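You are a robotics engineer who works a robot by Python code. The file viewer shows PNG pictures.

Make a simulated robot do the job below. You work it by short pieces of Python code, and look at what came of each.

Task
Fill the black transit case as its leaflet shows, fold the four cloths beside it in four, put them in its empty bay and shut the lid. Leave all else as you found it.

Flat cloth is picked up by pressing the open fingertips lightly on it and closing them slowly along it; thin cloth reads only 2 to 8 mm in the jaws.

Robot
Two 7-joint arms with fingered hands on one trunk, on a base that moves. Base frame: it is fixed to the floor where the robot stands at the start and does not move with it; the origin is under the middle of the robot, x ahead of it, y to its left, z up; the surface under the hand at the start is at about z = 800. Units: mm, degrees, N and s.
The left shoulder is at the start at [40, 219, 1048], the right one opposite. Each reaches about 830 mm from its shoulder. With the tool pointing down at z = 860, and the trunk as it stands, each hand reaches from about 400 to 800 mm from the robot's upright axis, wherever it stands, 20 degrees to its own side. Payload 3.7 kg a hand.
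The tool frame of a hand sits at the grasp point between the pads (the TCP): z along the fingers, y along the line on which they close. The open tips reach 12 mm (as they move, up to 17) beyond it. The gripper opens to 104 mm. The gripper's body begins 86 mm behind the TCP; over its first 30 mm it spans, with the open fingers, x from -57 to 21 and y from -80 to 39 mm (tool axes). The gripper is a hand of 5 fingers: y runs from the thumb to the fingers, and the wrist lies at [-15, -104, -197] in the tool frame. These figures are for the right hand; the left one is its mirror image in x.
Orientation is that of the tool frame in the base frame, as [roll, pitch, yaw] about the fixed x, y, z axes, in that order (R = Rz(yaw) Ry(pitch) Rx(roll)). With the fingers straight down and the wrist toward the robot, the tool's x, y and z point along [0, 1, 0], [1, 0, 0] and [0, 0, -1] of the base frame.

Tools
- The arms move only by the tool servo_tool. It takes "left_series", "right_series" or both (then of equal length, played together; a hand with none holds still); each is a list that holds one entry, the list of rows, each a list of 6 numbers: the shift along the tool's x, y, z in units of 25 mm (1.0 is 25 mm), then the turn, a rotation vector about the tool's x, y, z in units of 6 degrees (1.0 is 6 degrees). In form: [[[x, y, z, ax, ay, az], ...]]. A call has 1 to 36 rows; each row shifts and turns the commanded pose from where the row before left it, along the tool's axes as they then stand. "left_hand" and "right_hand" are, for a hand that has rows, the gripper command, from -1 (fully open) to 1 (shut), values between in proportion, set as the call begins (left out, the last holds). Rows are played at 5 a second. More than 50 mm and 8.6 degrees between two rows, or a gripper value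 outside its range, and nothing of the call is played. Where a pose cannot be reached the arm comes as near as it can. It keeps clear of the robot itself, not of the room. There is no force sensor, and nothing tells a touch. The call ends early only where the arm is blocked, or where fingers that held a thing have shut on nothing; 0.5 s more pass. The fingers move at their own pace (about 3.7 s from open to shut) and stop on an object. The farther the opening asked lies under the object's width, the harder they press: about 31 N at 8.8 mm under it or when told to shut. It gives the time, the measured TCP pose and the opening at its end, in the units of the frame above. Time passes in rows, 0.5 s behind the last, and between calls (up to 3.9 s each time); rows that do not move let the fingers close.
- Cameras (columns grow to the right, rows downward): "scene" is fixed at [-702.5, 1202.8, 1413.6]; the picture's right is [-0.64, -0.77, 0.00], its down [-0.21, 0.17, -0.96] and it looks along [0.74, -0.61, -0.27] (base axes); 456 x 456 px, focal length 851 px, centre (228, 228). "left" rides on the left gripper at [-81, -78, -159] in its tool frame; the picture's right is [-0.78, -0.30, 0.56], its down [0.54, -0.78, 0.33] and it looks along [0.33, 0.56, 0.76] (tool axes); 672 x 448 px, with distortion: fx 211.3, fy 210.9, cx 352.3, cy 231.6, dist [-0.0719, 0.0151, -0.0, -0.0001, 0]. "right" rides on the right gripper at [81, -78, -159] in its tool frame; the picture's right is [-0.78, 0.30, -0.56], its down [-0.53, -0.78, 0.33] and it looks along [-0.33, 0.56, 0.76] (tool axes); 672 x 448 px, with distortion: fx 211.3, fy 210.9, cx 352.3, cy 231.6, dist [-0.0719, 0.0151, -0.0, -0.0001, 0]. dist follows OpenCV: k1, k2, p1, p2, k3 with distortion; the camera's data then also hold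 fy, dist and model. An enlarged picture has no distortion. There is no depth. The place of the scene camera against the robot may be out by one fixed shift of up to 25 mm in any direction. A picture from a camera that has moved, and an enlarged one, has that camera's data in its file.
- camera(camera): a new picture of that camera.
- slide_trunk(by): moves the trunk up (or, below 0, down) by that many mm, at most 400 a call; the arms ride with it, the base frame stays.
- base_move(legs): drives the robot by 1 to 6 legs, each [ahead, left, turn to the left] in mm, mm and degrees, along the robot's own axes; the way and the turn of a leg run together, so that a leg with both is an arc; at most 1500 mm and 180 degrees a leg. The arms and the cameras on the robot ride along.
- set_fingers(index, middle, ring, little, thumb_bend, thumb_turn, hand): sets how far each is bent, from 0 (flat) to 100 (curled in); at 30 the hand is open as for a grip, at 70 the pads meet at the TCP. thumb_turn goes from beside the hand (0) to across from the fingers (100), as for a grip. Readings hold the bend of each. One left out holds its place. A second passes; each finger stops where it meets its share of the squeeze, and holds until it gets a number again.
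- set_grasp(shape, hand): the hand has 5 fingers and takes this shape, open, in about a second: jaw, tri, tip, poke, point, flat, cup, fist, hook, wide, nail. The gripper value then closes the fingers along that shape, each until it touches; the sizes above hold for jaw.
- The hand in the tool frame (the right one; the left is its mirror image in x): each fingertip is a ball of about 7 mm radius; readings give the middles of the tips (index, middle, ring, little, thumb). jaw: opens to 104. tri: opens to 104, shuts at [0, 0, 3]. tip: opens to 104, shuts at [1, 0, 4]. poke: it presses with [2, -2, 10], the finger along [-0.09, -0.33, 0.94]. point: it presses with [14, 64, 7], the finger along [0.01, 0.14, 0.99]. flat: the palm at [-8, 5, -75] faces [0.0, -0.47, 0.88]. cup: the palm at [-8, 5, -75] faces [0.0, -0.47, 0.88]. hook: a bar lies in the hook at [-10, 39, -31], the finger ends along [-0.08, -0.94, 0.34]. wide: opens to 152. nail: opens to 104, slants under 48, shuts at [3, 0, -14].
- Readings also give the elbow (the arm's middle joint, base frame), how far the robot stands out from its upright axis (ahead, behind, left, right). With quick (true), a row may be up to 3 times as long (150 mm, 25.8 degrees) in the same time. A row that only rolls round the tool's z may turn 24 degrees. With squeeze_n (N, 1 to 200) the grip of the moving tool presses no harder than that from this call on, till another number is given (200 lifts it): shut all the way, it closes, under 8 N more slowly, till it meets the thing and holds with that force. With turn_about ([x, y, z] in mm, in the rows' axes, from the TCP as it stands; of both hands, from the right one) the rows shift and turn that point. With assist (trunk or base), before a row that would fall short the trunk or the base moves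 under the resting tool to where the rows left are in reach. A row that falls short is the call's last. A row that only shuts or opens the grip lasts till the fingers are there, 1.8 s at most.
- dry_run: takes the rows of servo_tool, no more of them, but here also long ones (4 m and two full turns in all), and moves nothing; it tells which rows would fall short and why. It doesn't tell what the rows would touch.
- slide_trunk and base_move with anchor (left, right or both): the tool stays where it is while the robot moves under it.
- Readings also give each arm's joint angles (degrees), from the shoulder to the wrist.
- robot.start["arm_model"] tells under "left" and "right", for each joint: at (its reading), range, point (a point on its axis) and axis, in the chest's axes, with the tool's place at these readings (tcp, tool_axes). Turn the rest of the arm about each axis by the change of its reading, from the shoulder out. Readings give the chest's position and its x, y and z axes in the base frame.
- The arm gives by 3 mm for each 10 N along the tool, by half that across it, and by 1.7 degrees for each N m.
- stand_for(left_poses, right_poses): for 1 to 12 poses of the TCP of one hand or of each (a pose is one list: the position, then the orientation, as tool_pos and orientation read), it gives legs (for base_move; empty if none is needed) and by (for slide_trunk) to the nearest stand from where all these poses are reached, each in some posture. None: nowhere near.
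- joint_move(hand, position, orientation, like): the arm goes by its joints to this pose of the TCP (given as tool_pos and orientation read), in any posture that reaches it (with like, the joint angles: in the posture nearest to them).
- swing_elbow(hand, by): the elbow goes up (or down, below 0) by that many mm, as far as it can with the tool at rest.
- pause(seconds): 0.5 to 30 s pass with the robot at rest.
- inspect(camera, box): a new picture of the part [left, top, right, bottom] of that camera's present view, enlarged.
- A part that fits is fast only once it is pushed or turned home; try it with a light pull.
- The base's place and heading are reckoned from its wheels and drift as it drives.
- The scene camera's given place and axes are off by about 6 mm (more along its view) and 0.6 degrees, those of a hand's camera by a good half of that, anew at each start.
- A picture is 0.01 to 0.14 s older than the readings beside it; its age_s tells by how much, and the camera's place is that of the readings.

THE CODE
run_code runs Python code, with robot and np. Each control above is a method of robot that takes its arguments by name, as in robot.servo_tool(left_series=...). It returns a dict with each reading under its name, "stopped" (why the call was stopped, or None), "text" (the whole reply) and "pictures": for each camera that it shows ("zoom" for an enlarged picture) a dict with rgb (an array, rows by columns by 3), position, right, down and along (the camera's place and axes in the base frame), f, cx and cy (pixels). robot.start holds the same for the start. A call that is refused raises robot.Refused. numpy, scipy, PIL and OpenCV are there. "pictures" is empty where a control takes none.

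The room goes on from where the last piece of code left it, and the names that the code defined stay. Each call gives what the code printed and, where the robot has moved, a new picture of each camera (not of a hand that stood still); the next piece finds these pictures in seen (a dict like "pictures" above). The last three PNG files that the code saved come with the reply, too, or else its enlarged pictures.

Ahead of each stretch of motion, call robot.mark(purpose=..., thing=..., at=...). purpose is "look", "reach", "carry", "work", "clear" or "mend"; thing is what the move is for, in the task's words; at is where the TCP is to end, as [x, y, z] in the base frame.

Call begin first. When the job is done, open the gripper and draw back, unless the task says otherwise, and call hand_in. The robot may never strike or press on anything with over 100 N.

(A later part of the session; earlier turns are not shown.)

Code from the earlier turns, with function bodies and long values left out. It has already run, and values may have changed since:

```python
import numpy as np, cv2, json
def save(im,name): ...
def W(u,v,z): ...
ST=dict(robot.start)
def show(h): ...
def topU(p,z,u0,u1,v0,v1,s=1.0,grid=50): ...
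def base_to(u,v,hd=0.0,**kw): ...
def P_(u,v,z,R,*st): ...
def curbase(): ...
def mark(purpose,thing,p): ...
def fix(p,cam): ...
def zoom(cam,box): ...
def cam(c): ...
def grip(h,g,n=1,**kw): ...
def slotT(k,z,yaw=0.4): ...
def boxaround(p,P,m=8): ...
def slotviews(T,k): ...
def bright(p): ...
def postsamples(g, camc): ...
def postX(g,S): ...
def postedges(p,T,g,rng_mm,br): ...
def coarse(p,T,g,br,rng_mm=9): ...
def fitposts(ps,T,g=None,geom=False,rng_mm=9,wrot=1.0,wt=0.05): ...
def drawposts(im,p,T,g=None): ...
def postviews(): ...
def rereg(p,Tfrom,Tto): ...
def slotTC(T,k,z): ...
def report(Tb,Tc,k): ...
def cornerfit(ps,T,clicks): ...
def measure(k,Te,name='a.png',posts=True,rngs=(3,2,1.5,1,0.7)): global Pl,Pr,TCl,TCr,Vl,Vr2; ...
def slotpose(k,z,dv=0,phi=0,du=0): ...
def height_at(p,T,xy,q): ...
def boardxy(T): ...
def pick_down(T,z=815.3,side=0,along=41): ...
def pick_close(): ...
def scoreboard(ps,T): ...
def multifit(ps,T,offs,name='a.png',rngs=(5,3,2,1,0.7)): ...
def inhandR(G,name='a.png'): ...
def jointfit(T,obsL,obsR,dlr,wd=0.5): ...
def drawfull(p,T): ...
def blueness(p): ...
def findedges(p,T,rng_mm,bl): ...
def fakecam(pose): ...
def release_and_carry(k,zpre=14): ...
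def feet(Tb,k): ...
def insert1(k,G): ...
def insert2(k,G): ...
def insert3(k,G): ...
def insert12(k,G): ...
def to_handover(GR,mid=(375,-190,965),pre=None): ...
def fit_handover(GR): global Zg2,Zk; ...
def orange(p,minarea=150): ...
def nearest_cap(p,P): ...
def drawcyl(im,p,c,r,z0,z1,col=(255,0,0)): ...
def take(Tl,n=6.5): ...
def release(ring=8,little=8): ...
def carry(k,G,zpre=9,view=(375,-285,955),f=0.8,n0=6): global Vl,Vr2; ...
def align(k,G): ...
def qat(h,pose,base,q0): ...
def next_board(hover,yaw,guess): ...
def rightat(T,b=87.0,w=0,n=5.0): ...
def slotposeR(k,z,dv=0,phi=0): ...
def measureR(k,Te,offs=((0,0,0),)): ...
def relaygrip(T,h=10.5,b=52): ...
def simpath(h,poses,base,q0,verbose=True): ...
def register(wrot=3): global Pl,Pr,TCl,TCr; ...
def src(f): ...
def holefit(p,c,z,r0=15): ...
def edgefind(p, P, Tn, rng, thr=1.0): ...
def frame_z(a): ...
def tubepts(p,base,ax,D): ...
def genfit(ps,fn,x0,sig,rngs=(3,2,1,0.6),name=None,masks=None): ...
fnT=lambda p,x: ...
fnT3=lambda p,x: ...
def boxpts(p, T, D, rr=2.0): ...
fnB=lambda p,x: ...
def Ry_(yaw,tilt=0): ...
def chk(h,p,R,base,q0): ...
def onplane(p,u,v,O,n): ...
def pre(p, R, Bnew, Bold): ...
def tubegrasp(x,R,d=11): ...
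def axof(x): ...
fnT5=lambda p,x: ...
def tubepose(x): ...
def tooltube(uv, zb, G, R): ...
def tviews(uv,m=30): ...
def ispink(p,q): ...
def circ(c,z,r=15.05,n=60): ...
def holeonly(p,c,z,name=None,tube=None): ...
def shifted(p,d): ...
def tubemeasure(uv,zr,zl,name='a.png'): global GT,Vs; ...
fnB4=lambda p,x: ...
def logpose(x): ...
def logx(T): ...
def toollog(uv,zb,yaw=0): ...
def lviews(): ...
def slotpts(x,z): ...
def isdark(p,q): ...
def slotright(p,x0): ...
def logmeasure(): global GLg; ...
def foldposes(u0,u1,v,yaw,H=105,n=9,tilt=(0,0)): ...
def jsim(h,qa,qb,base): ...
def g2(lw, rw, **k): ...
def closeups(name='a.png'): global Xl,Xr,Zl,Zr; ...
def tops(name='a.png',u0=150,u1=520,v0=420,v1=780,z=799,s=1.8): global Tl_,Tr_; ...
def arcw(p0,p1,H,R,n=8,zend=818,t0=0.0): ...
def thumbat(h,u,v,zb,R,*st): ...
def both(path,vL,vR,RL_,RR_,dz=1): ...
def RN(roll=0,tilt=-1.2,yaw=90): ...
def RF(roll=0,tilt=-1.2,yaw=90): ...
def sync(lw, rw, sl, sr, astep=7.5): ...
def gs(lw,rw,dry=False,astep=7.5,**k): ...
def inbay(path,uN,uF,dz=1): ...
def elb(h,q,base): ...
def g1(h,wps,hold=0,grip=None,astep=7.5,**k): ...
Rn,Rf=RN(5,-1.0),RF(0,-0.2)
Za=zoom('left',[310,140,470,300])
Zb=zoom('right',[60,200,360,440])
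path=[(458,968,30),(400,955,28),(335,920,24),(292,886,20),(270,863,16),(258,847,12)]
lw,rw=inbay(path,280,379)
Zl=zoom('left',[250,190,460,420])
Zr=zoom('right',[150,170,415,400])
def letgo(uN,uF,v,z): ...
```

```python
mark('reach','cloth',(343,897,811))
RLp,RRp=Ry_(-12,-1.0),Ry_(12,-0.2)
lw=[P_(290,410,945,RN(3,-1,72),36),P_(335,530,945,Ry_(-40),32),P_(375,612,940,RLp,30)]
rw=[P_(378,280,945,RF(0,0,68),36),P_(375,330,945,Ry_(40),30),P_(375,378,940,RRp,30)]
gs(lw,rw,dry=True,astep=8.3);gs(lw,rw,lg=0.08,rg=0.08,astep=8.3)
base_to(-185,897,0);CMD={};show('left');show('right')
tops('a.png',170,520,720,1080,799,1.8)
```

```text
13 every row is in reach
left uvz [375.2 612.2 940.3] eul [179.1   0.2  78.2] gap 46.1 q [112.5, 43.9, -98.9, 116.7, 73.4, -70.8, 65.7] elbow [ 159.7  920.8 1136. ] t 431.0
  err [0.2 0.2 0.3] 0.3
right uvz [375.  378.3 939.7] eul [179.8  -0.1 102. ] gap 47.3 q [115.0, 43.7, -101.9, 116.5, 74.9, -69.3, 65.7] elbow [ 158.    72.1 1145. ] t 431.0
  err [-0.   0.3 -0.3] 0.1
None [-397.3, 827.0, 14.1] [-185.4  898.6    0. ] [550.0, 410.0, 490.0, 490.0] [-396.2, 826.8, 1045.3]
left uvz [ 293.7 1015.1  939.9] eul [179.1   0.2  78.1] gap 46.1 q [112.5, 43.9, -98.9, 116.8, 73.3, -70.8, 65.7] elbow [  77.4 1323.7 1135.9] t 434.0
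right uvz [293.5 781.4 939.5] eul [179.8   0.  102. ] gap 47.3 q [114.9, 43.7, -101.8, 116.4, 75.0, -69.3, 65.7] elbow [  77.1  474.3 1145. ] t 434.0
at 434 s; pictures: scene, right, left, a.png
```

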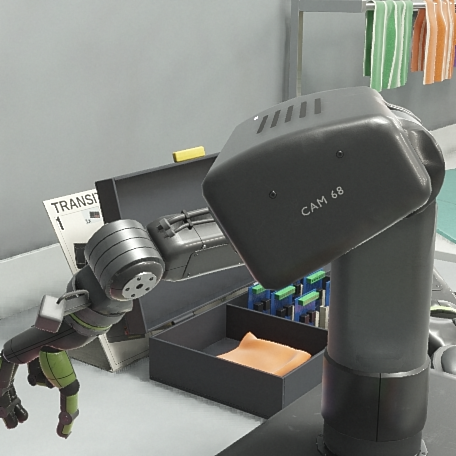

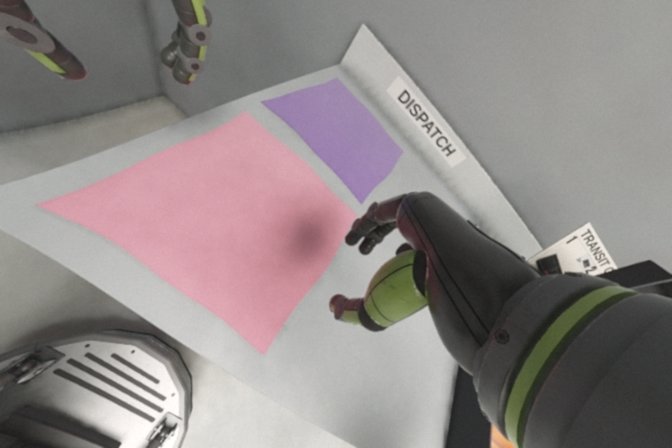

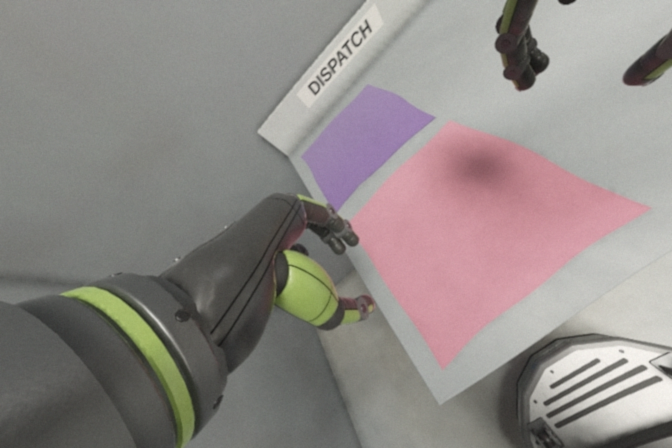

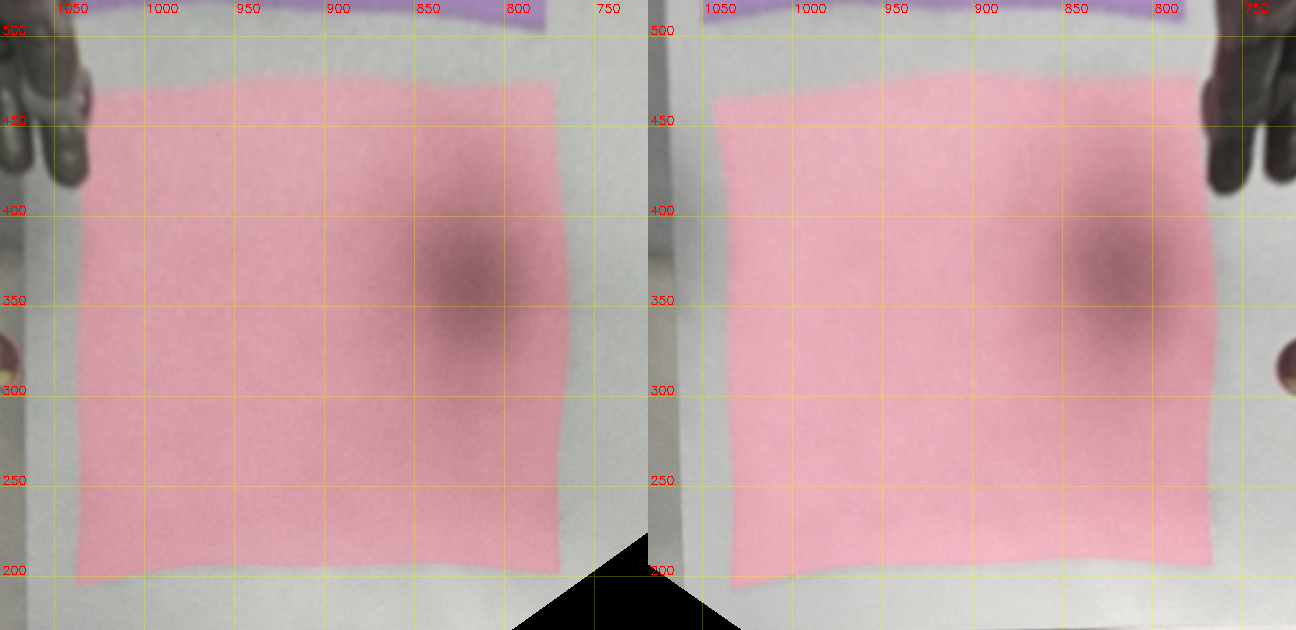

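```python
pL=np.array([335,1015.]);pR=np.array([343.5,786.])
gs([P_(pL[0]-3,pL[1],835,RLp,32),P_(*pL,816,RLp,12),P_(*pL,808.7,RLp,3.7)],[P_(pR[0]-3,pR[1],836,RRp,32),P_(*pR,817,RRp,12),P_(*pR,809.5,RRp,3.8)])
print(ST['left_fingertips'],ST['right_fingertips'])
closeups()
```

```text
left uvz [ 334.5 1014.5  810.3] eul [179.   -0.1  77.8] gap 46.1 q [96.7, 40.6, -105.9, 109.6, 54.5, -59.5, 69.8] elbow [ 105.2 1309.7 1070. ] t 435.9
  err [-0.5 -0.5  1.6] 0.2
right uvz [344.2 786.  811.2] eul [179.7   0.  102.1] gap 47.6 q [98.8, 38.7, -108.3, 106.8, 57.1, -57.7, 69.4] elbow [ 112.2  495.4 1079.9] t 435.9
  err [ 0.7 -0.   1.7] 0.1
[[-9.2, 30.7, 3.9], [8.6, 30.2, 3.6], [25.1, -7.6, -55.8], [36.9, -7.6, -61.9], [1.0, -31.3, 3.4]] [[8.4, 31.3, 3.9], [-8.6, 30.4, 4.8], [-25.4, -6.2, -54.5], [-35.8, -7.0, -61.6], [0.2, -31.5, 3.4]]
at 436 s; pictures: scene, right, left, a.png
```

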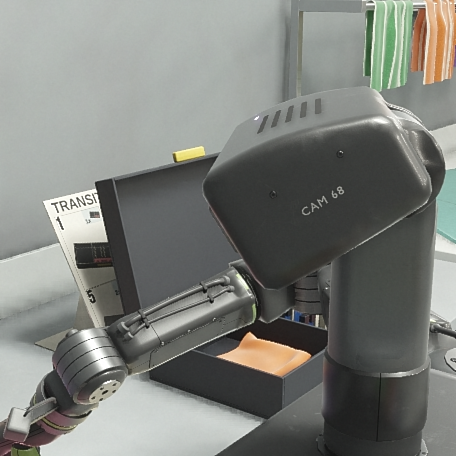

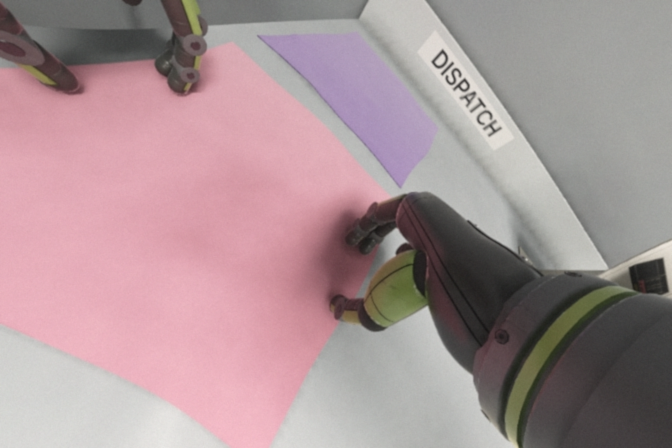

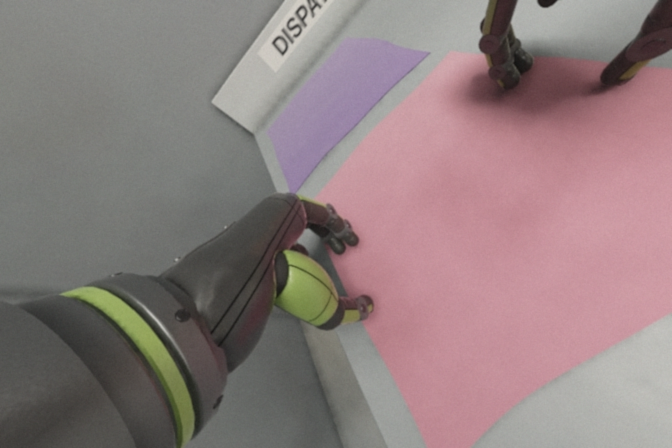

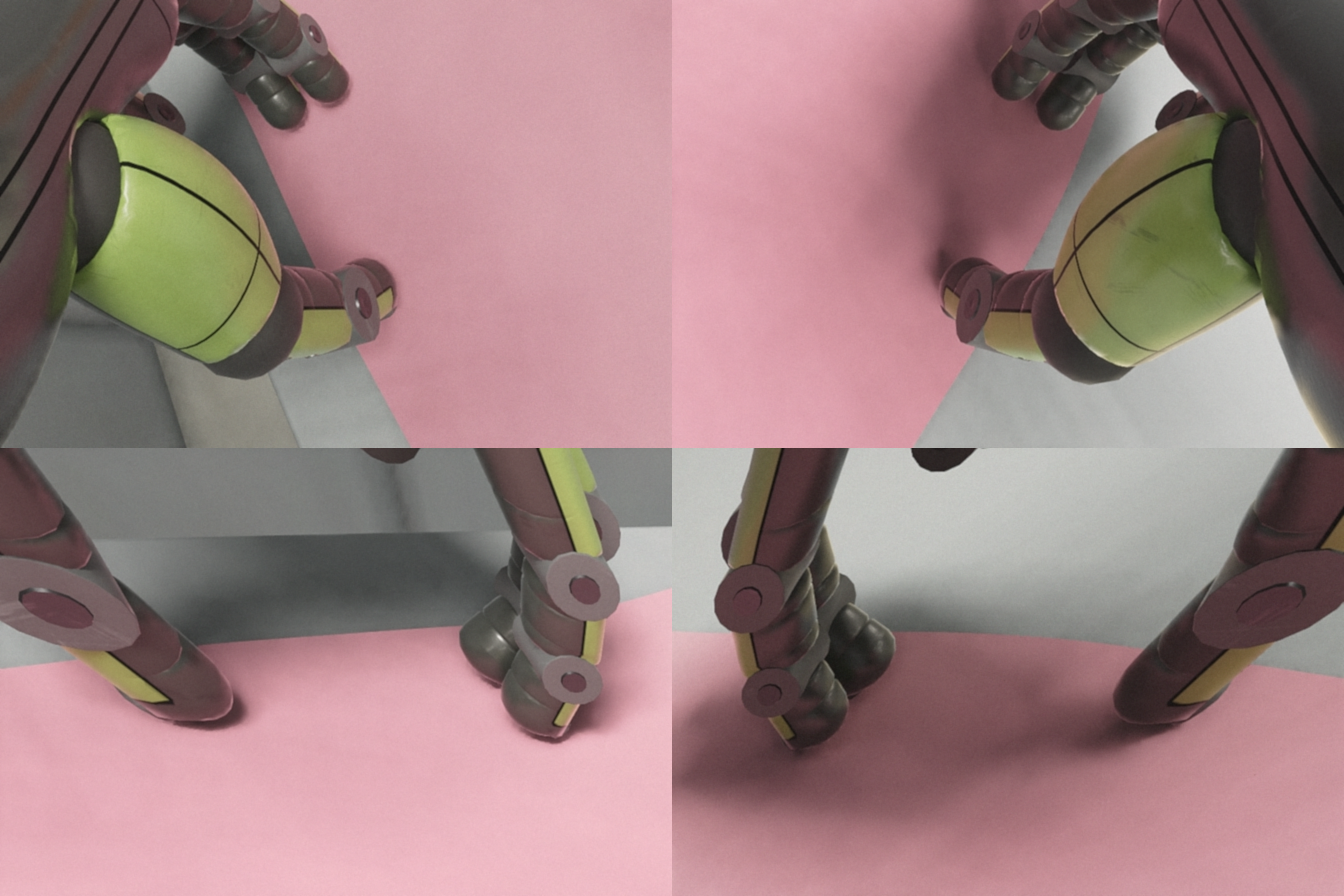

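```python
RLp=Ry_(-12,-0.7)
g2([P_(*pL,807.6,RLp)],[P_(*pR,808.4,RRp)],lg=1,rg=1,hold=10,squeeze_n=30)
print(ST['left_finger_gap'],ST['left_fingertips'],ST['right_finger_gap'],ST['right_fingertips'])
closeups()
```

```text
left uvz [ 335.3 1013.7  810.2] eul [178.9  -0.1  77.8] gap 0.0 q [96.6, 40.4, -105.9, 109.3, 54.5, -59.4, 69.8] elbow [ 105.6 1308.4 1070.1] t 438.6
  err [ 0.3 -1.3  2.6] 0.5
right uvz [344.2 786.3 810.8] eul [179.7   0.  102.1] gap 7.6 q [98.7, 38.6, -108.3, 106.6, 57.2, -57.6, 69.3] elbow [ 112.3  496.5 1079.2] t 438.6
  err [0.7 0.3 2.4] 0.1
0.0 [[-9.5, 1.6, 4.7], [9.0, 0.0, 2.7], [23.6, -7.1, -60.2], [36.3, -8.2, -66.0], [-0.3, -9.5, 3.4]] 7.6 [[8.4, -1.0, 3.0], [-9.0, 0.0, 2.5], [-25.4, -6.2, -54.5], [-35.8, -7.0, -61.6], [0.2, -22.6, 1.9]]
at 439 s; pictures: scene, right, left, a.png
```

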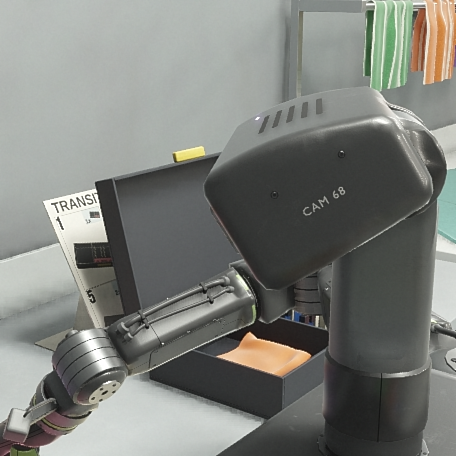

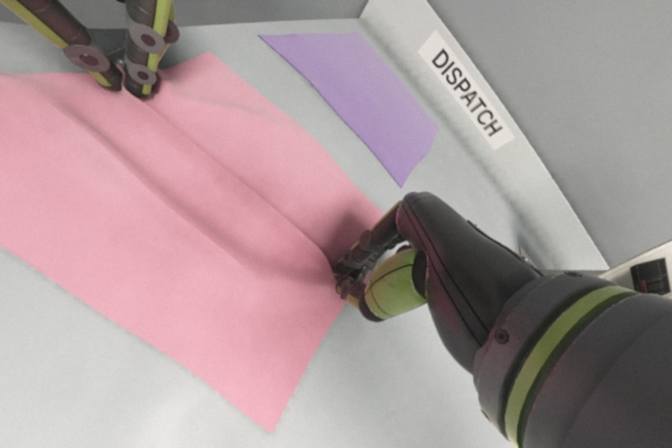

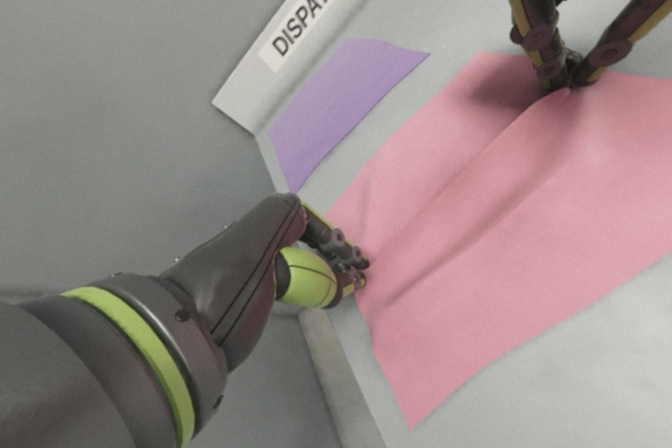

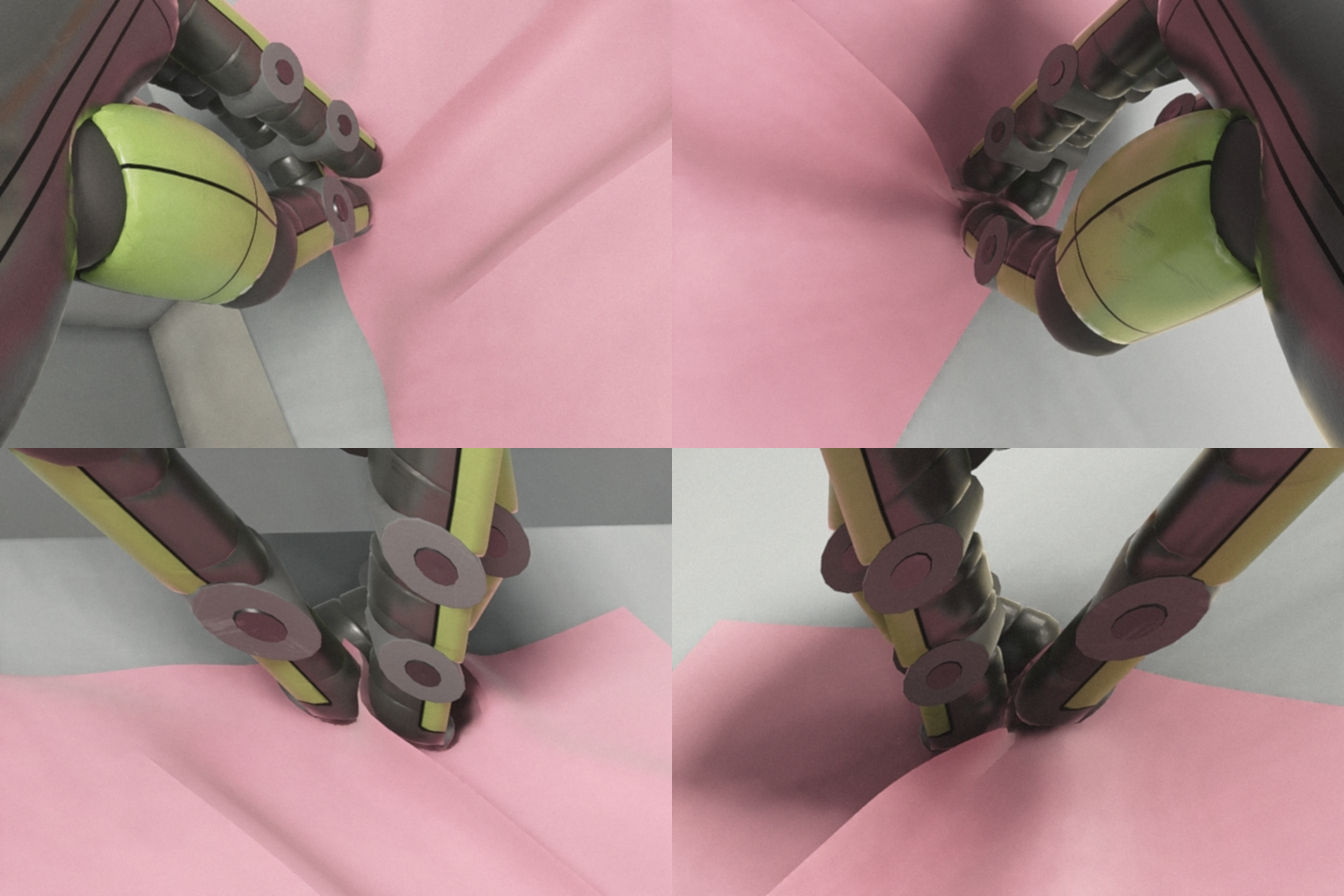

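```python
g1('right',[P_(*pR,809.7,RRp)],hold=4,grip=1,squeeze_n=30)
print(ST['left_fingertips'],ST['right_finger_gap'],ST['right_fingertips'])
closeups()
```

```text
right uvz [344.6 786.2 811.2] eul [179.7   0.1 102.1] gap 0.0 q [98.8, 38.6, -108.2, 106.6, 57.2, -57.7, 69.3] elbow [ 112.3  496.5 1079.2] t 440.3
  err [1.1 0.2 1.5] 0.2
[[-9.5, 1.6, 4.7], [9.0, 0.0, 2.7], [25.3, -3.9, -65.9], [36.8, -5.9, -71.1], [-0.3, -9.5, 3.4]] 0.0 [[8.4, -1.0, 3.0], [-9.2, -2.3, 3.0], [-24.5, -4.6, -64.8], [-37.1, -4.9, -70.1], [1.1, -14.8, 2.9]]
at 440 s; pictures: scene, a.png
```

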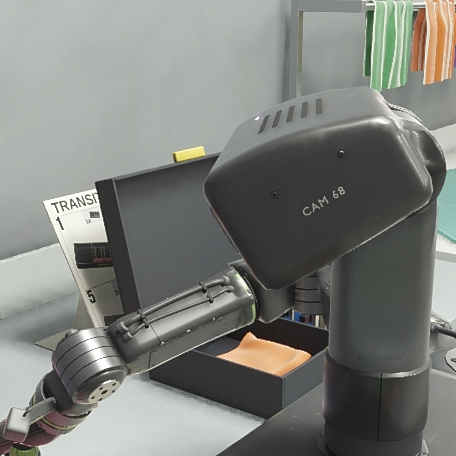

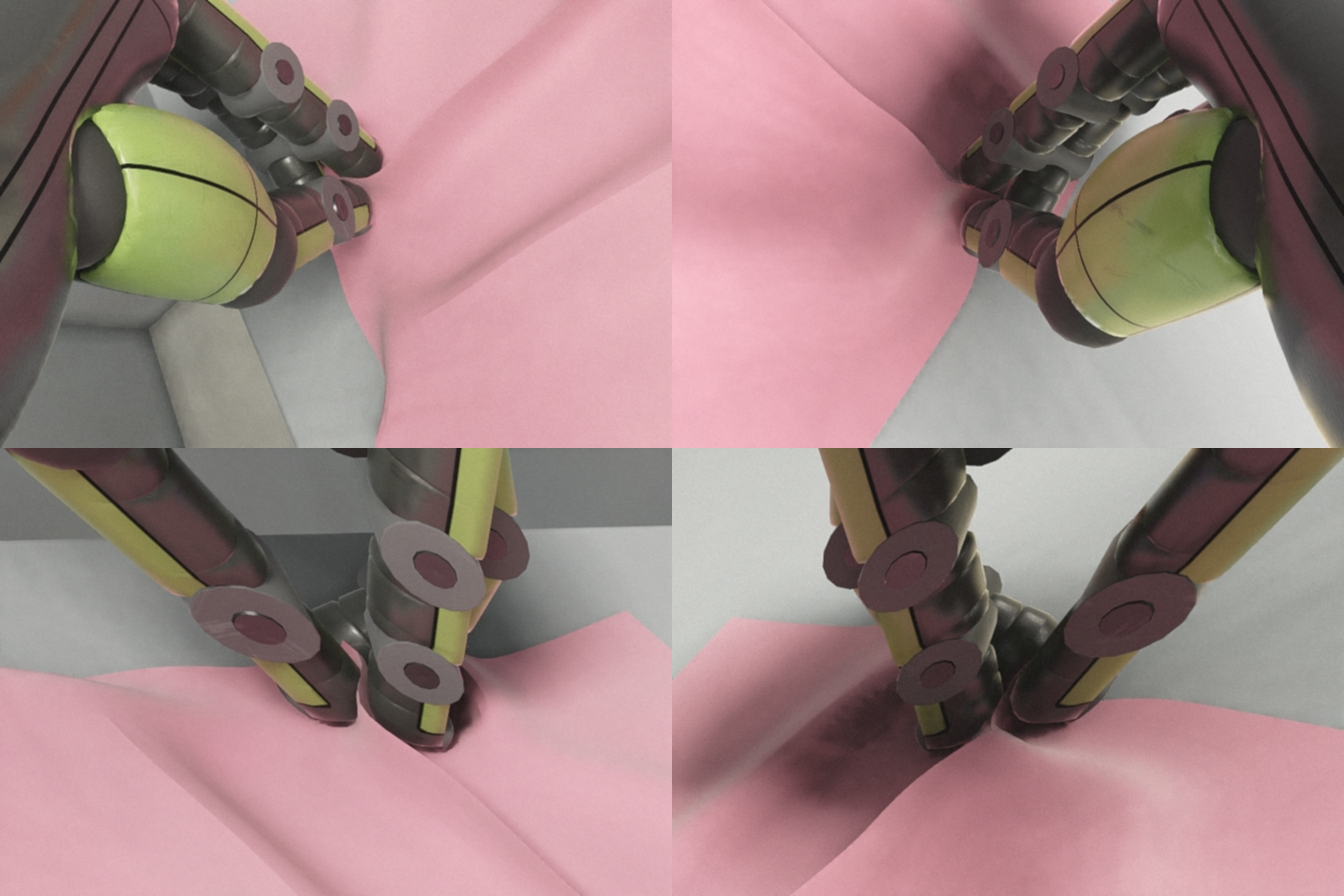

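```python
mark('work','cloth',(280,900,821))
gs([P_(pL[0],pL[1],824,RLp,7),P_(340,1015,870,RLp,17)],[P_(pR[0],pR[1],825,RRp,7),P_(344,786,871,RRp,17)])
print(ST['left_fingertips'],ST['right_fingertips'])
```

```text
left uvz [ 339.9 1014.6  870.8] eul [179.1  -0.2  78. ] gap 0.0 q [103.5, 40.7, -102.9, 108.7, 64.3, -63.1, 64.5] elbow [ 100.  1309.8 1100.9] t 442.1
  err [-0.1 -0.4  0.8] 0.3
right uvz [344.  785.6 871.1] eul [179.8   0.  102. ] gap 0.0 q [105.7, 39.3, -105.6, 107.2, 66.3, -61.6, 64.8] elbow [ 104.4  493.5 1110.2] t 442.1
  err [-0.  -0.4  0.1] 0.0
[[-9.5, 1.6, 4.7], [9.0, 0.0, 2.7], [25.3, -3.9, -65.9], [36.8, -5.9, -71.1], [-1.0, -7.8, 2.2]] [[8.4, -1.0, 3.0], [-9.2, -2.3, 3.0], [-25.4, -4.1, -65.0], [-37.1, -4.9, -70.1], [1.1, -14.8, 2.9]]
at 442 s; pictures: scene, right, left
```

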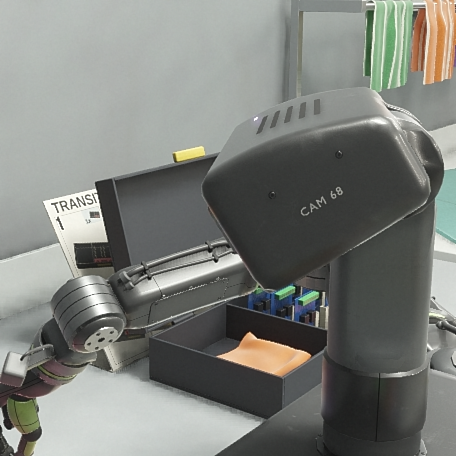

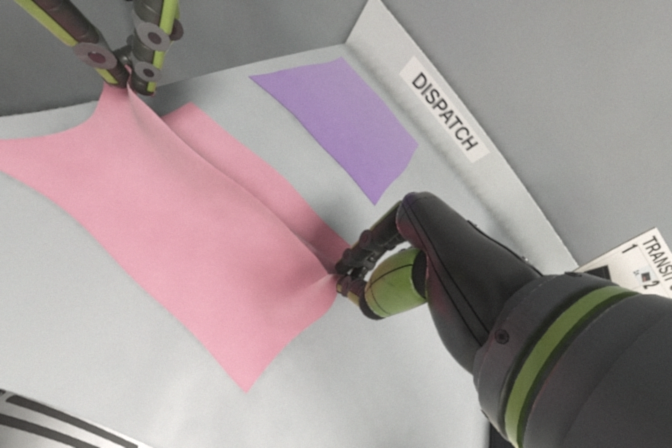

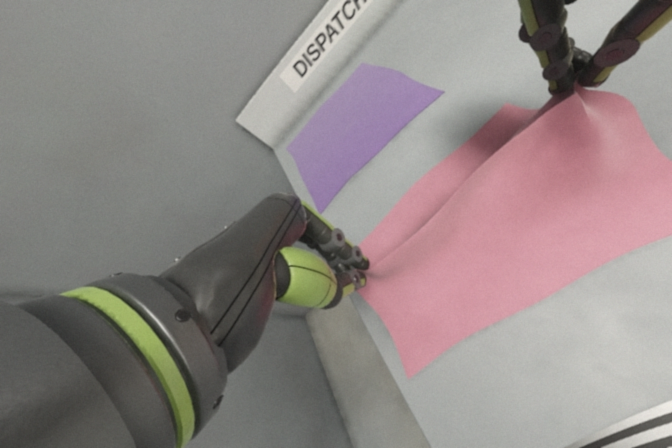

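```python
vL,vR=987,756
lw,rw=both([(365,945,26),(470,959,30),(470,959,30),(460,945,14),(400,931,18),(350,907,20),(308,867,21),(277,822,21)],vL,vR,RLp,RRp)
lw[0]=P_(365,1008,945,RLp,26);rw[0]=P_(365,778,946,RRp,26)
gs(lw,rw,dry=True);gs(lw,rw)
tops('b.png',220,500,690,1060)
```

```text
24 every row is in reach
left uvz [277.1 986.4 823.1] eul [179.    0.   77.9] gap 0.0 q [99.3, 39.1, -106.3, 121.3, 52.1, -67.1, 81.1] elbow [ 108.2 1302.4 1082.9] t 447.6
  err [ 0.1 -0.6  1.1] 0.3
right uvz [277.2 755.9 823.3] eul [179.7  -0.1 102.1] gap 0.0 q [102.1, 49.0, -109.7, 123.5, 54.1, -62.2, 74.4] elbow [  73.4  451.6 1087.1] t 447.6
  err [ 0.2 -0.1  0.3] 0.2
at 448 s; pictures: scene, right, left, b.png
```

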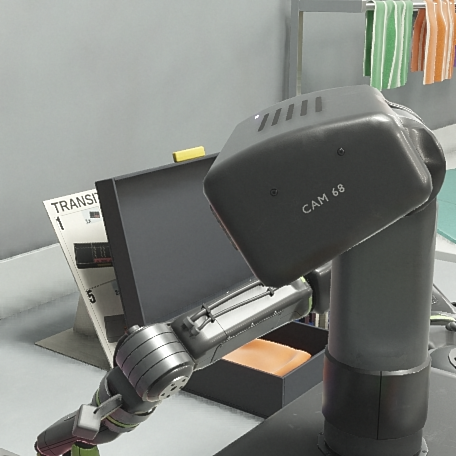

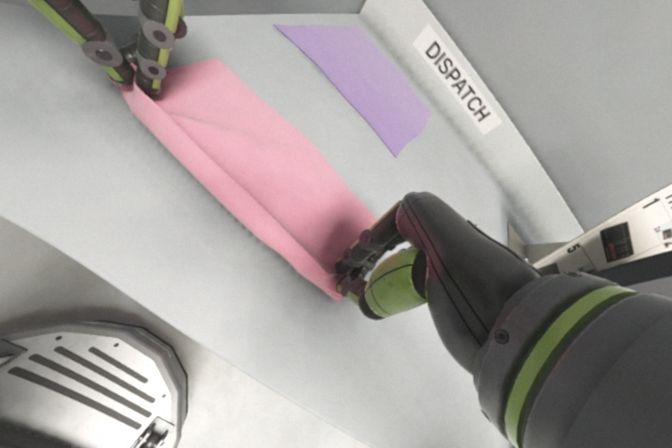

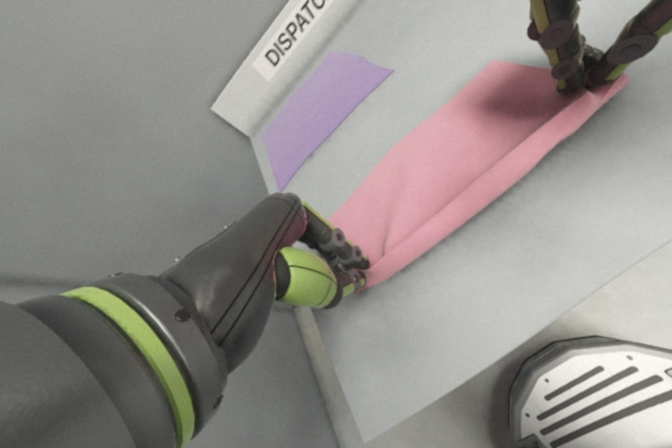

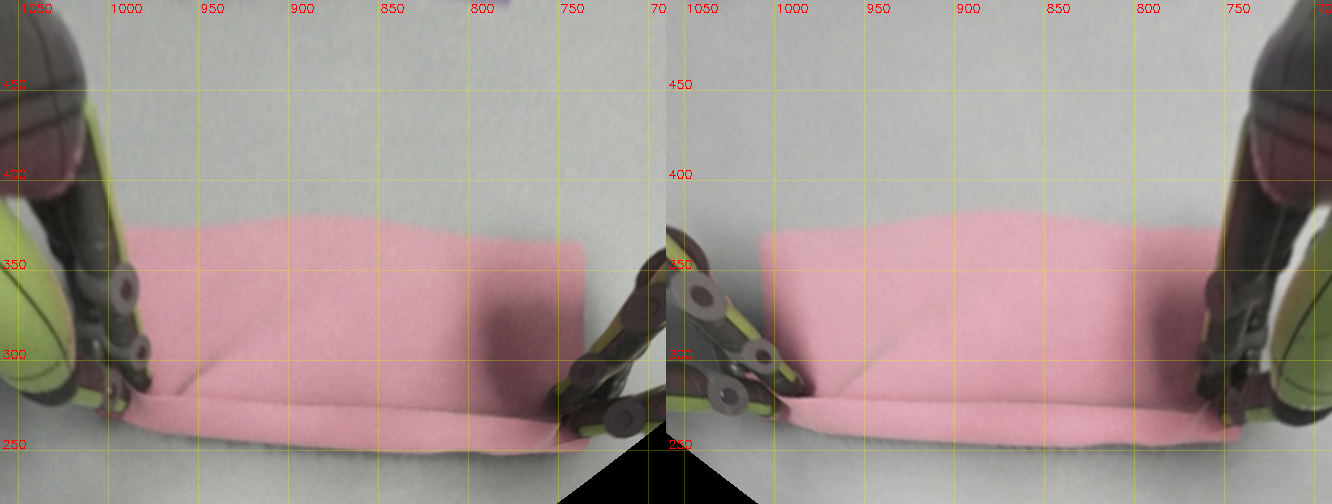

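```python
mark('clear','cloth',(320,870,880))
lw=[P_(277,vL,822,RLp),P_(277,vL,822,RLp),P_(269,vL,830,RLp,3),P_(269,vL,862,RLp,17),P_(270,vL+5,880,RN(2,-1,50),25)]
rw=[P_(277,vR,823,RRp),P_(277,vR,823,RRp),P_(269,vR,831,RRp,3),P_(273,vR,863,RRp,17),P_(335,vR,880,RF(0,-0.3,50),25)]
gs(lw,rw,lg=0.04,rg=0.04,astep=8.3)
tops('b.png',220,450,690,1060)
cl,cr=cam('left'),cam('right')
bb=lambda c,v:boxaround(c,[W(u,v+j,z) for u in (235,395) for j in (-25,25) for z in (798,820)],3)
save(np.vstack([np.hstack([zoom('left',bb(cl,1005))['rgb'],zoom('right',bb(cr,738))['rgb']]),np.hstack([zoom('right',bb(cr,1005))['rgb'],zoom('left',bb(cl,738))['rgb']])]),'a.png')
```

```text
left uvz [270.2 991.  881.1] eul [178.8  -1.8  40.1] gap 50.7 q [106.4, 48.0, -103.6, 116.7, 83.2, -48.4, 23.1] elbow [  71.4 1340.4 1105.1] t 451.6
  err [ 0.2 -1.   1.1] 0.3
right uvz [335.7 756.  880.6] eul [179.6  -0.2 140.2] gap 50.0 q [102.9, 48.8, -101.6, 99.6, 98.4, -49.3, -0.4] elbow [  73.9  453.6 1091.9] t 451.6
  err [ 0.7 -0.   0.6] 0.3
at 452 s; pictures: scene, right, left, b.png, a.png
```

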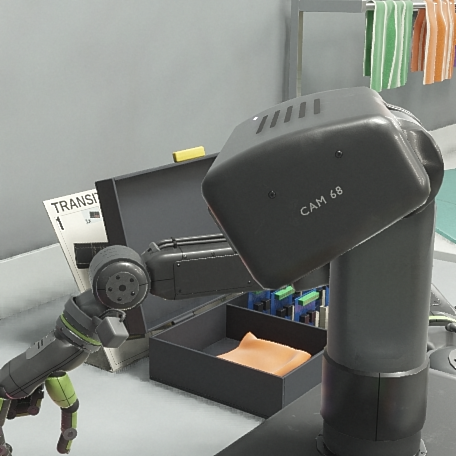

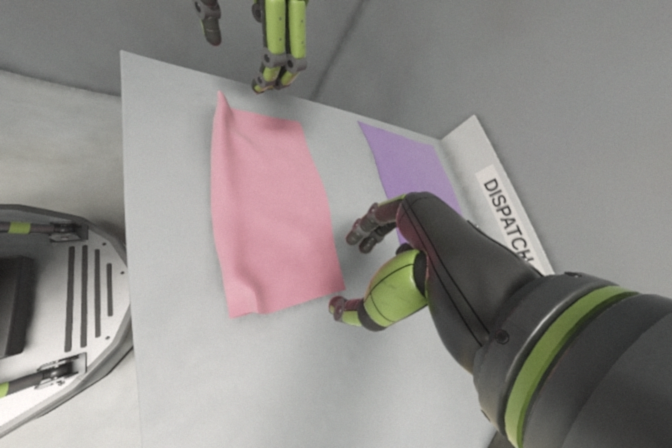

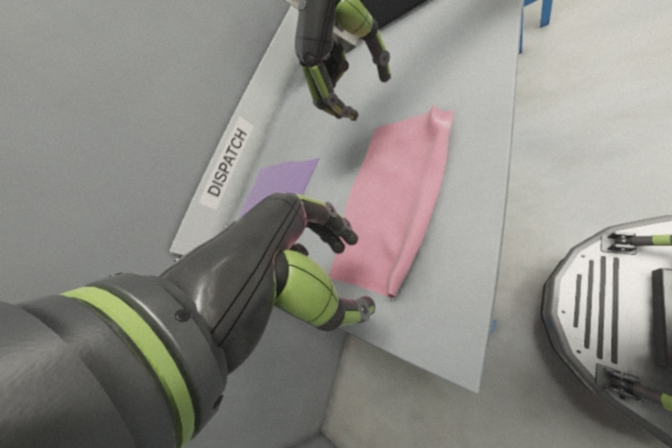

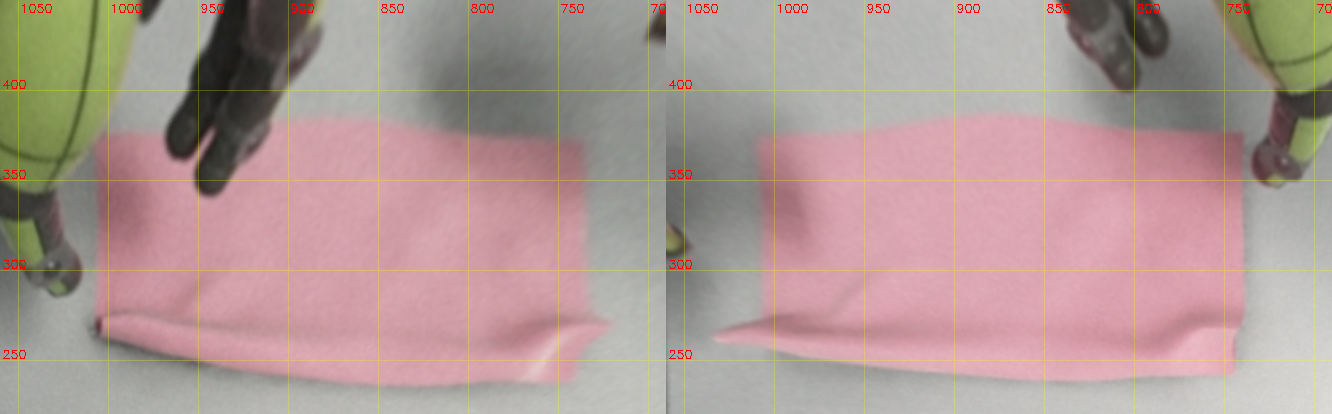

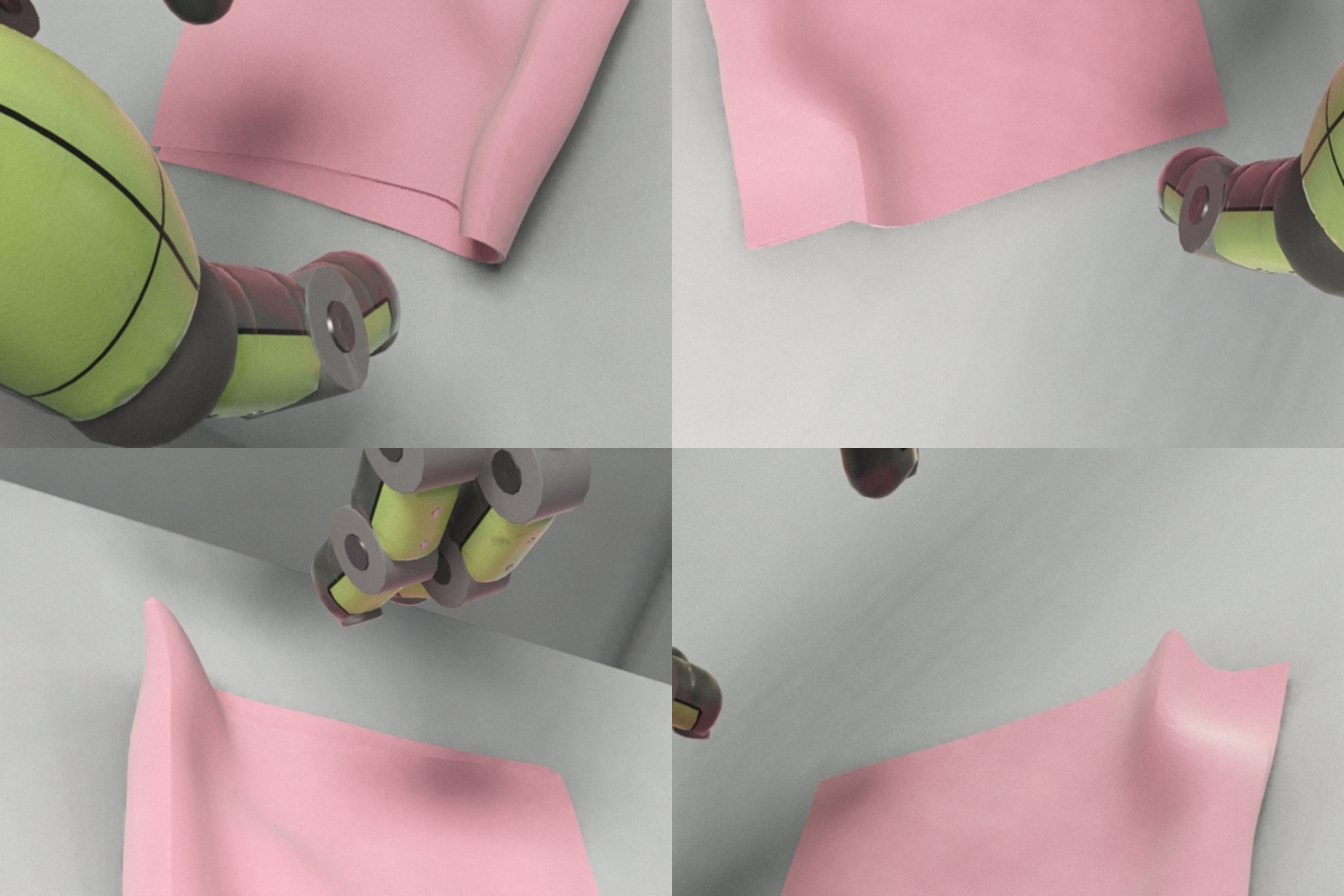

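```python
Rn,Rf=RN(5,-0.8),RF(0,-0.1)
pN=np.array([252,871.5]);pF=np.array([348,873.])
mark('reach','cloth',(300,872,811))
lw=[P_(252,958,868,RN(4,-1,75),25),P_(pN[0],892,845,Rn,25),P_(*pN,822,Rn,16),P_(*pN,808.7,Rn,5.5)]
rw=[P_(348,795,868,RF(0,0,76),14),P_(pF[0],853,845,Rf,20),P_(*pF,822,Rf,16),P_(*pF,809.7,Rf,5.5)]
gs(lw,rw,dry=True,astep=8.3);gs(lw,rw,astep=8.3)
print(ST['left_fingertips'],ST['right_fingertips'])
Zl=zoom('left',[290,190,440,350]);Zr=zoom('right',[265,190,415,350]);save(np.hstack([Zl['rgb'],Zr['rgb']]),'a.png')
```

```text
13 every row is in reach
left uvz [251.7 871.2 810.7] eul [179.2  -5.1   0. ] gap 50.8 q [92.9, 27.9, -100.4, 101.1, 100.3, -43.4, -23.8] elbow [ 142.2 1248.7 1055.9] t 454.6
  err [-0.3 -0.3  2. ] 0.1
right uvz [348.4 873.1 811.8] eul [179.7   0.  179.7] gap 50.0 q [88.6, 24.8, -94.3, 72.7, 118.3, -58.6, -50.9] elbow [ 151.   564.2 1036. ] t 454.6
  err [0.4 0.1 2.1] 0.4
[[-9.1, 32.7, 4.6], [8.6, 32.0, 3.8], [24.3, -6.8, -55.1], [37.0, -7.3, -62.0], [0.7, -33.0, 2.9]] [[7.3, 31.7, 4.3], [-9.4, 31.9, 4.3], [-24.3, -7.5, -55.1], [-36.4, -7.5, -61.9], [0.2, -33.3, 3.0]]
at 455 s; pictures: scene, right, left, a.png
```

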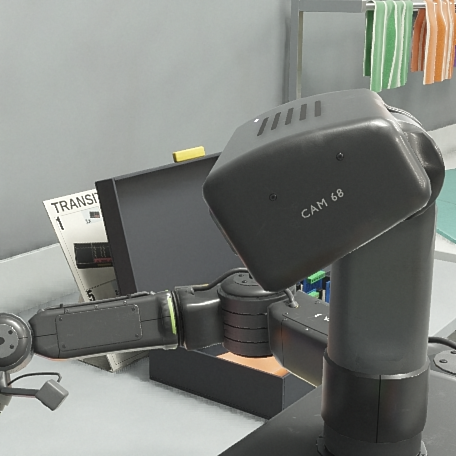

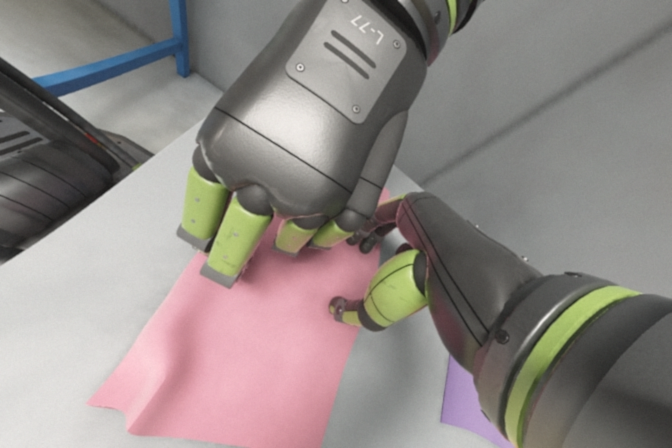

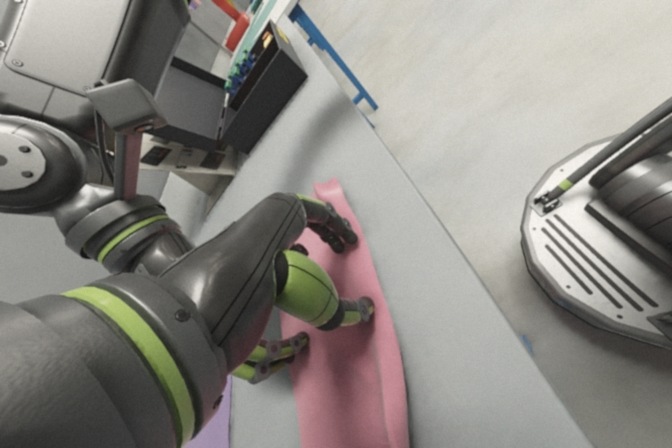

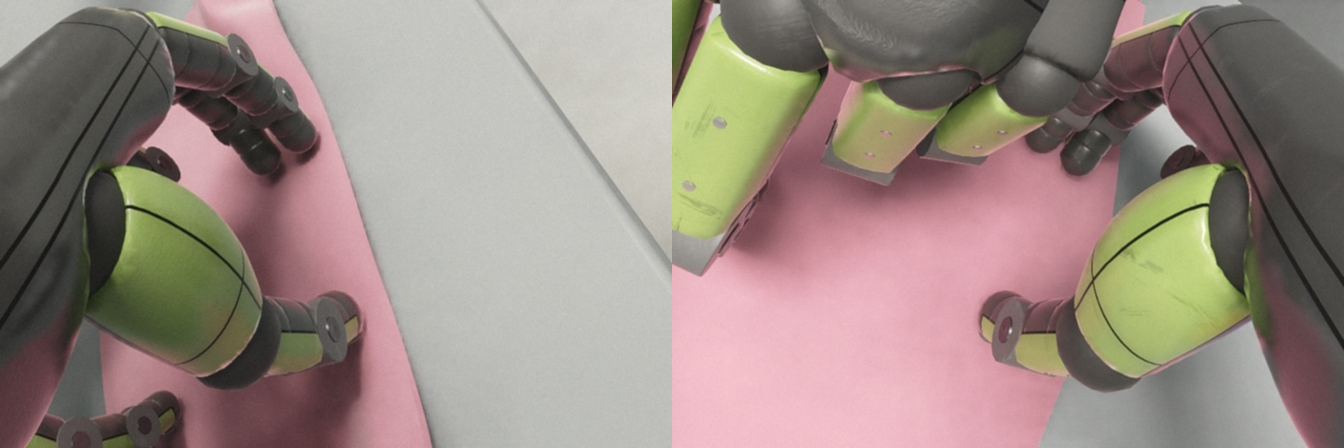

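```python
def pinch(pl,zl,Rl,pr,zr,Rr):
    g2([P_(*pl,zl,Rl)]*7+[P_(*pl,zl+1.2,Rl)]*5,[P_(*pr,zr,Rr)]*7+[P_(*pr,zr+1.2,Rr)]*5,lg=1,rg=1,squeeze_n=30)
    print(ST['left_finger_gap'],ST['left_fingertips'],ST['right_finger_gap'],ST['right_fingertips'])
pinch(pN,808.4,Rn,pF,809.5,Rf)
Zl=zoom('left',[290,190,440,350]);Zr=zoom('right',[265,190,415,350]);save(np.hstack([Zl['rgb'],Zr['rgb']]),'a.png')
```

```text
left uvz [252.2 871.  812.3] eul [179.1  -5.3   0. ] gap 0.0 q [92.9, 27.9, -100.2, 101.0, 100.4, -43.5, -23.9] elbow [ 142.2 1248.7 1055.9] t 459.6
  err [ 0.2 -0.5  2.7] 0.3
right uvz [348.6 873.8 814.1] eul [ 179.7    0.  -179.8] gap 0.0 q [88.7, 24.5, -94.0, 72.2, 118.5, -59.1, -51.4] elbow [ 151.5  566.3 1036. ] t 459.6
  err [0.6 0.8 3.4] 0.3
0.0 [[-8.4, -0.2, 3.6], [9.4, 2.1, 4.9], [24.6, -4.4, -64.8], [36.9, -4.3, -71.1], [0.8, -11.5, 2.8]] 0.0 [[9.0, 1.0, 4.2], [-8.5, -0.2, 3.5], [-25.4, -3.5, -66.6], [-37.1, -4.7, -69.3], [0.1, -12.2, 4.0]]
at 460 s; pictures: scene, right, left, a.png
```

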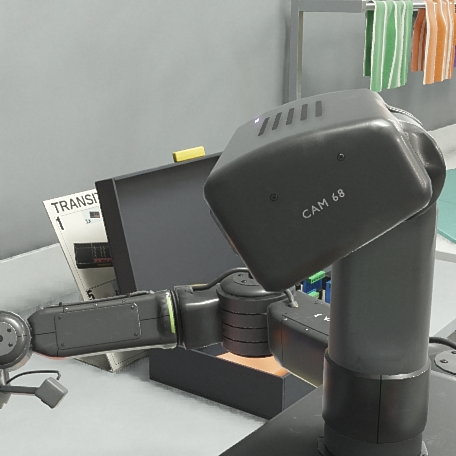

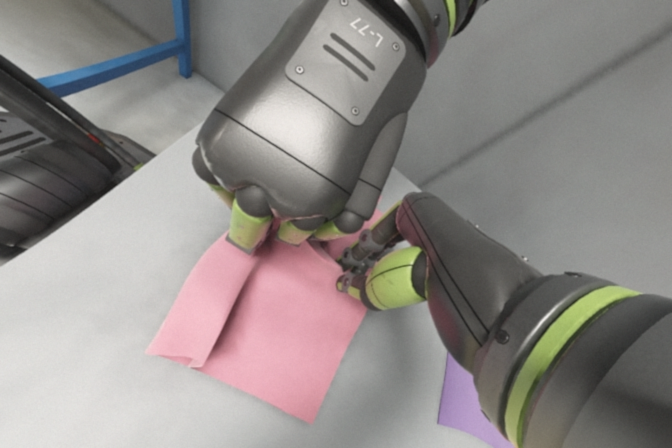

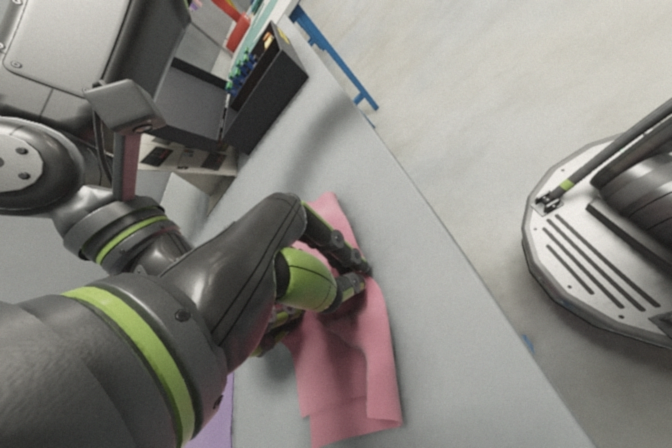

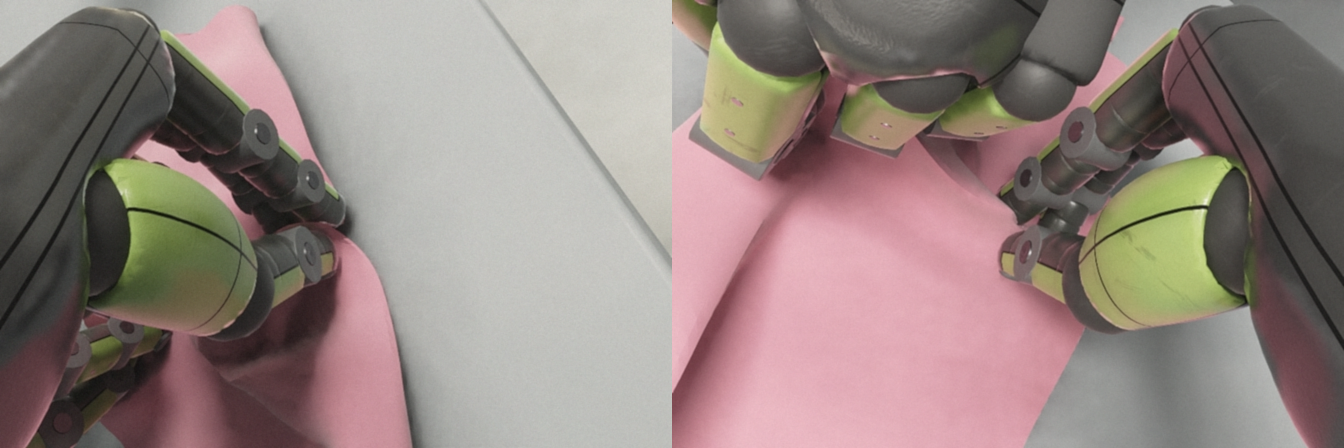

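```python
mark('work','cloth',(300,872,975))
gs([P_(*pN,824,Rn,7),P_(pN[0]-1,pN[1],858,Rn,17)],[P_(*pF,825,Rf,7),P_(pF[0]+1,pF[1],859,Rf,17)])
Zl=zoom('left',[250,190,440,440]);Zr=zoom('right',[140,200,415,420]);save(np.hstack([Zl['rgb'],Zr['rgb']]),'a.png')
print(ST['left_fingertips'],ST['right_fingertips'])
```

```text
left uvz [250.6 871.1 859.3] eul [179.1  -5.1   0.1] gap 0.0 q [97.6, 28.4, -97.5, 101.9, 104.6, -47.4, -22.9] elbow [ 138.9 1251.7 1081. ] t 461.2
  err [-0.4 -0.4  1.3] 0.2
right uvz [348.5 872.6 860.1] eul [ 179.7   -0.1 -179.9] gap 0.0 q [92.4, 25.0, -91.8, 72.8, 119.4, -63.3, -48.8] elbow [ 150.9  563.1 1058.1] t 461.2
  err [-0.5 -0.4  1.1] 0.2
[[-8.4, -0.2, 3.6], [9.4, 2.1, 4.9], [24.6, -4.4, -64.8], [36.9, -4.3, -71.1], [1.4, -10.0, 3.6]] [[9.0, 1.0, 4.2], [-8.5, -0.2, 3.5], [-25.4, -3.5, -66.6], [-37.1, -4.7, -69.3], [0.1, -12.2, 4.0]]
at 461 s; pictures: scene, right, left, a.png
```

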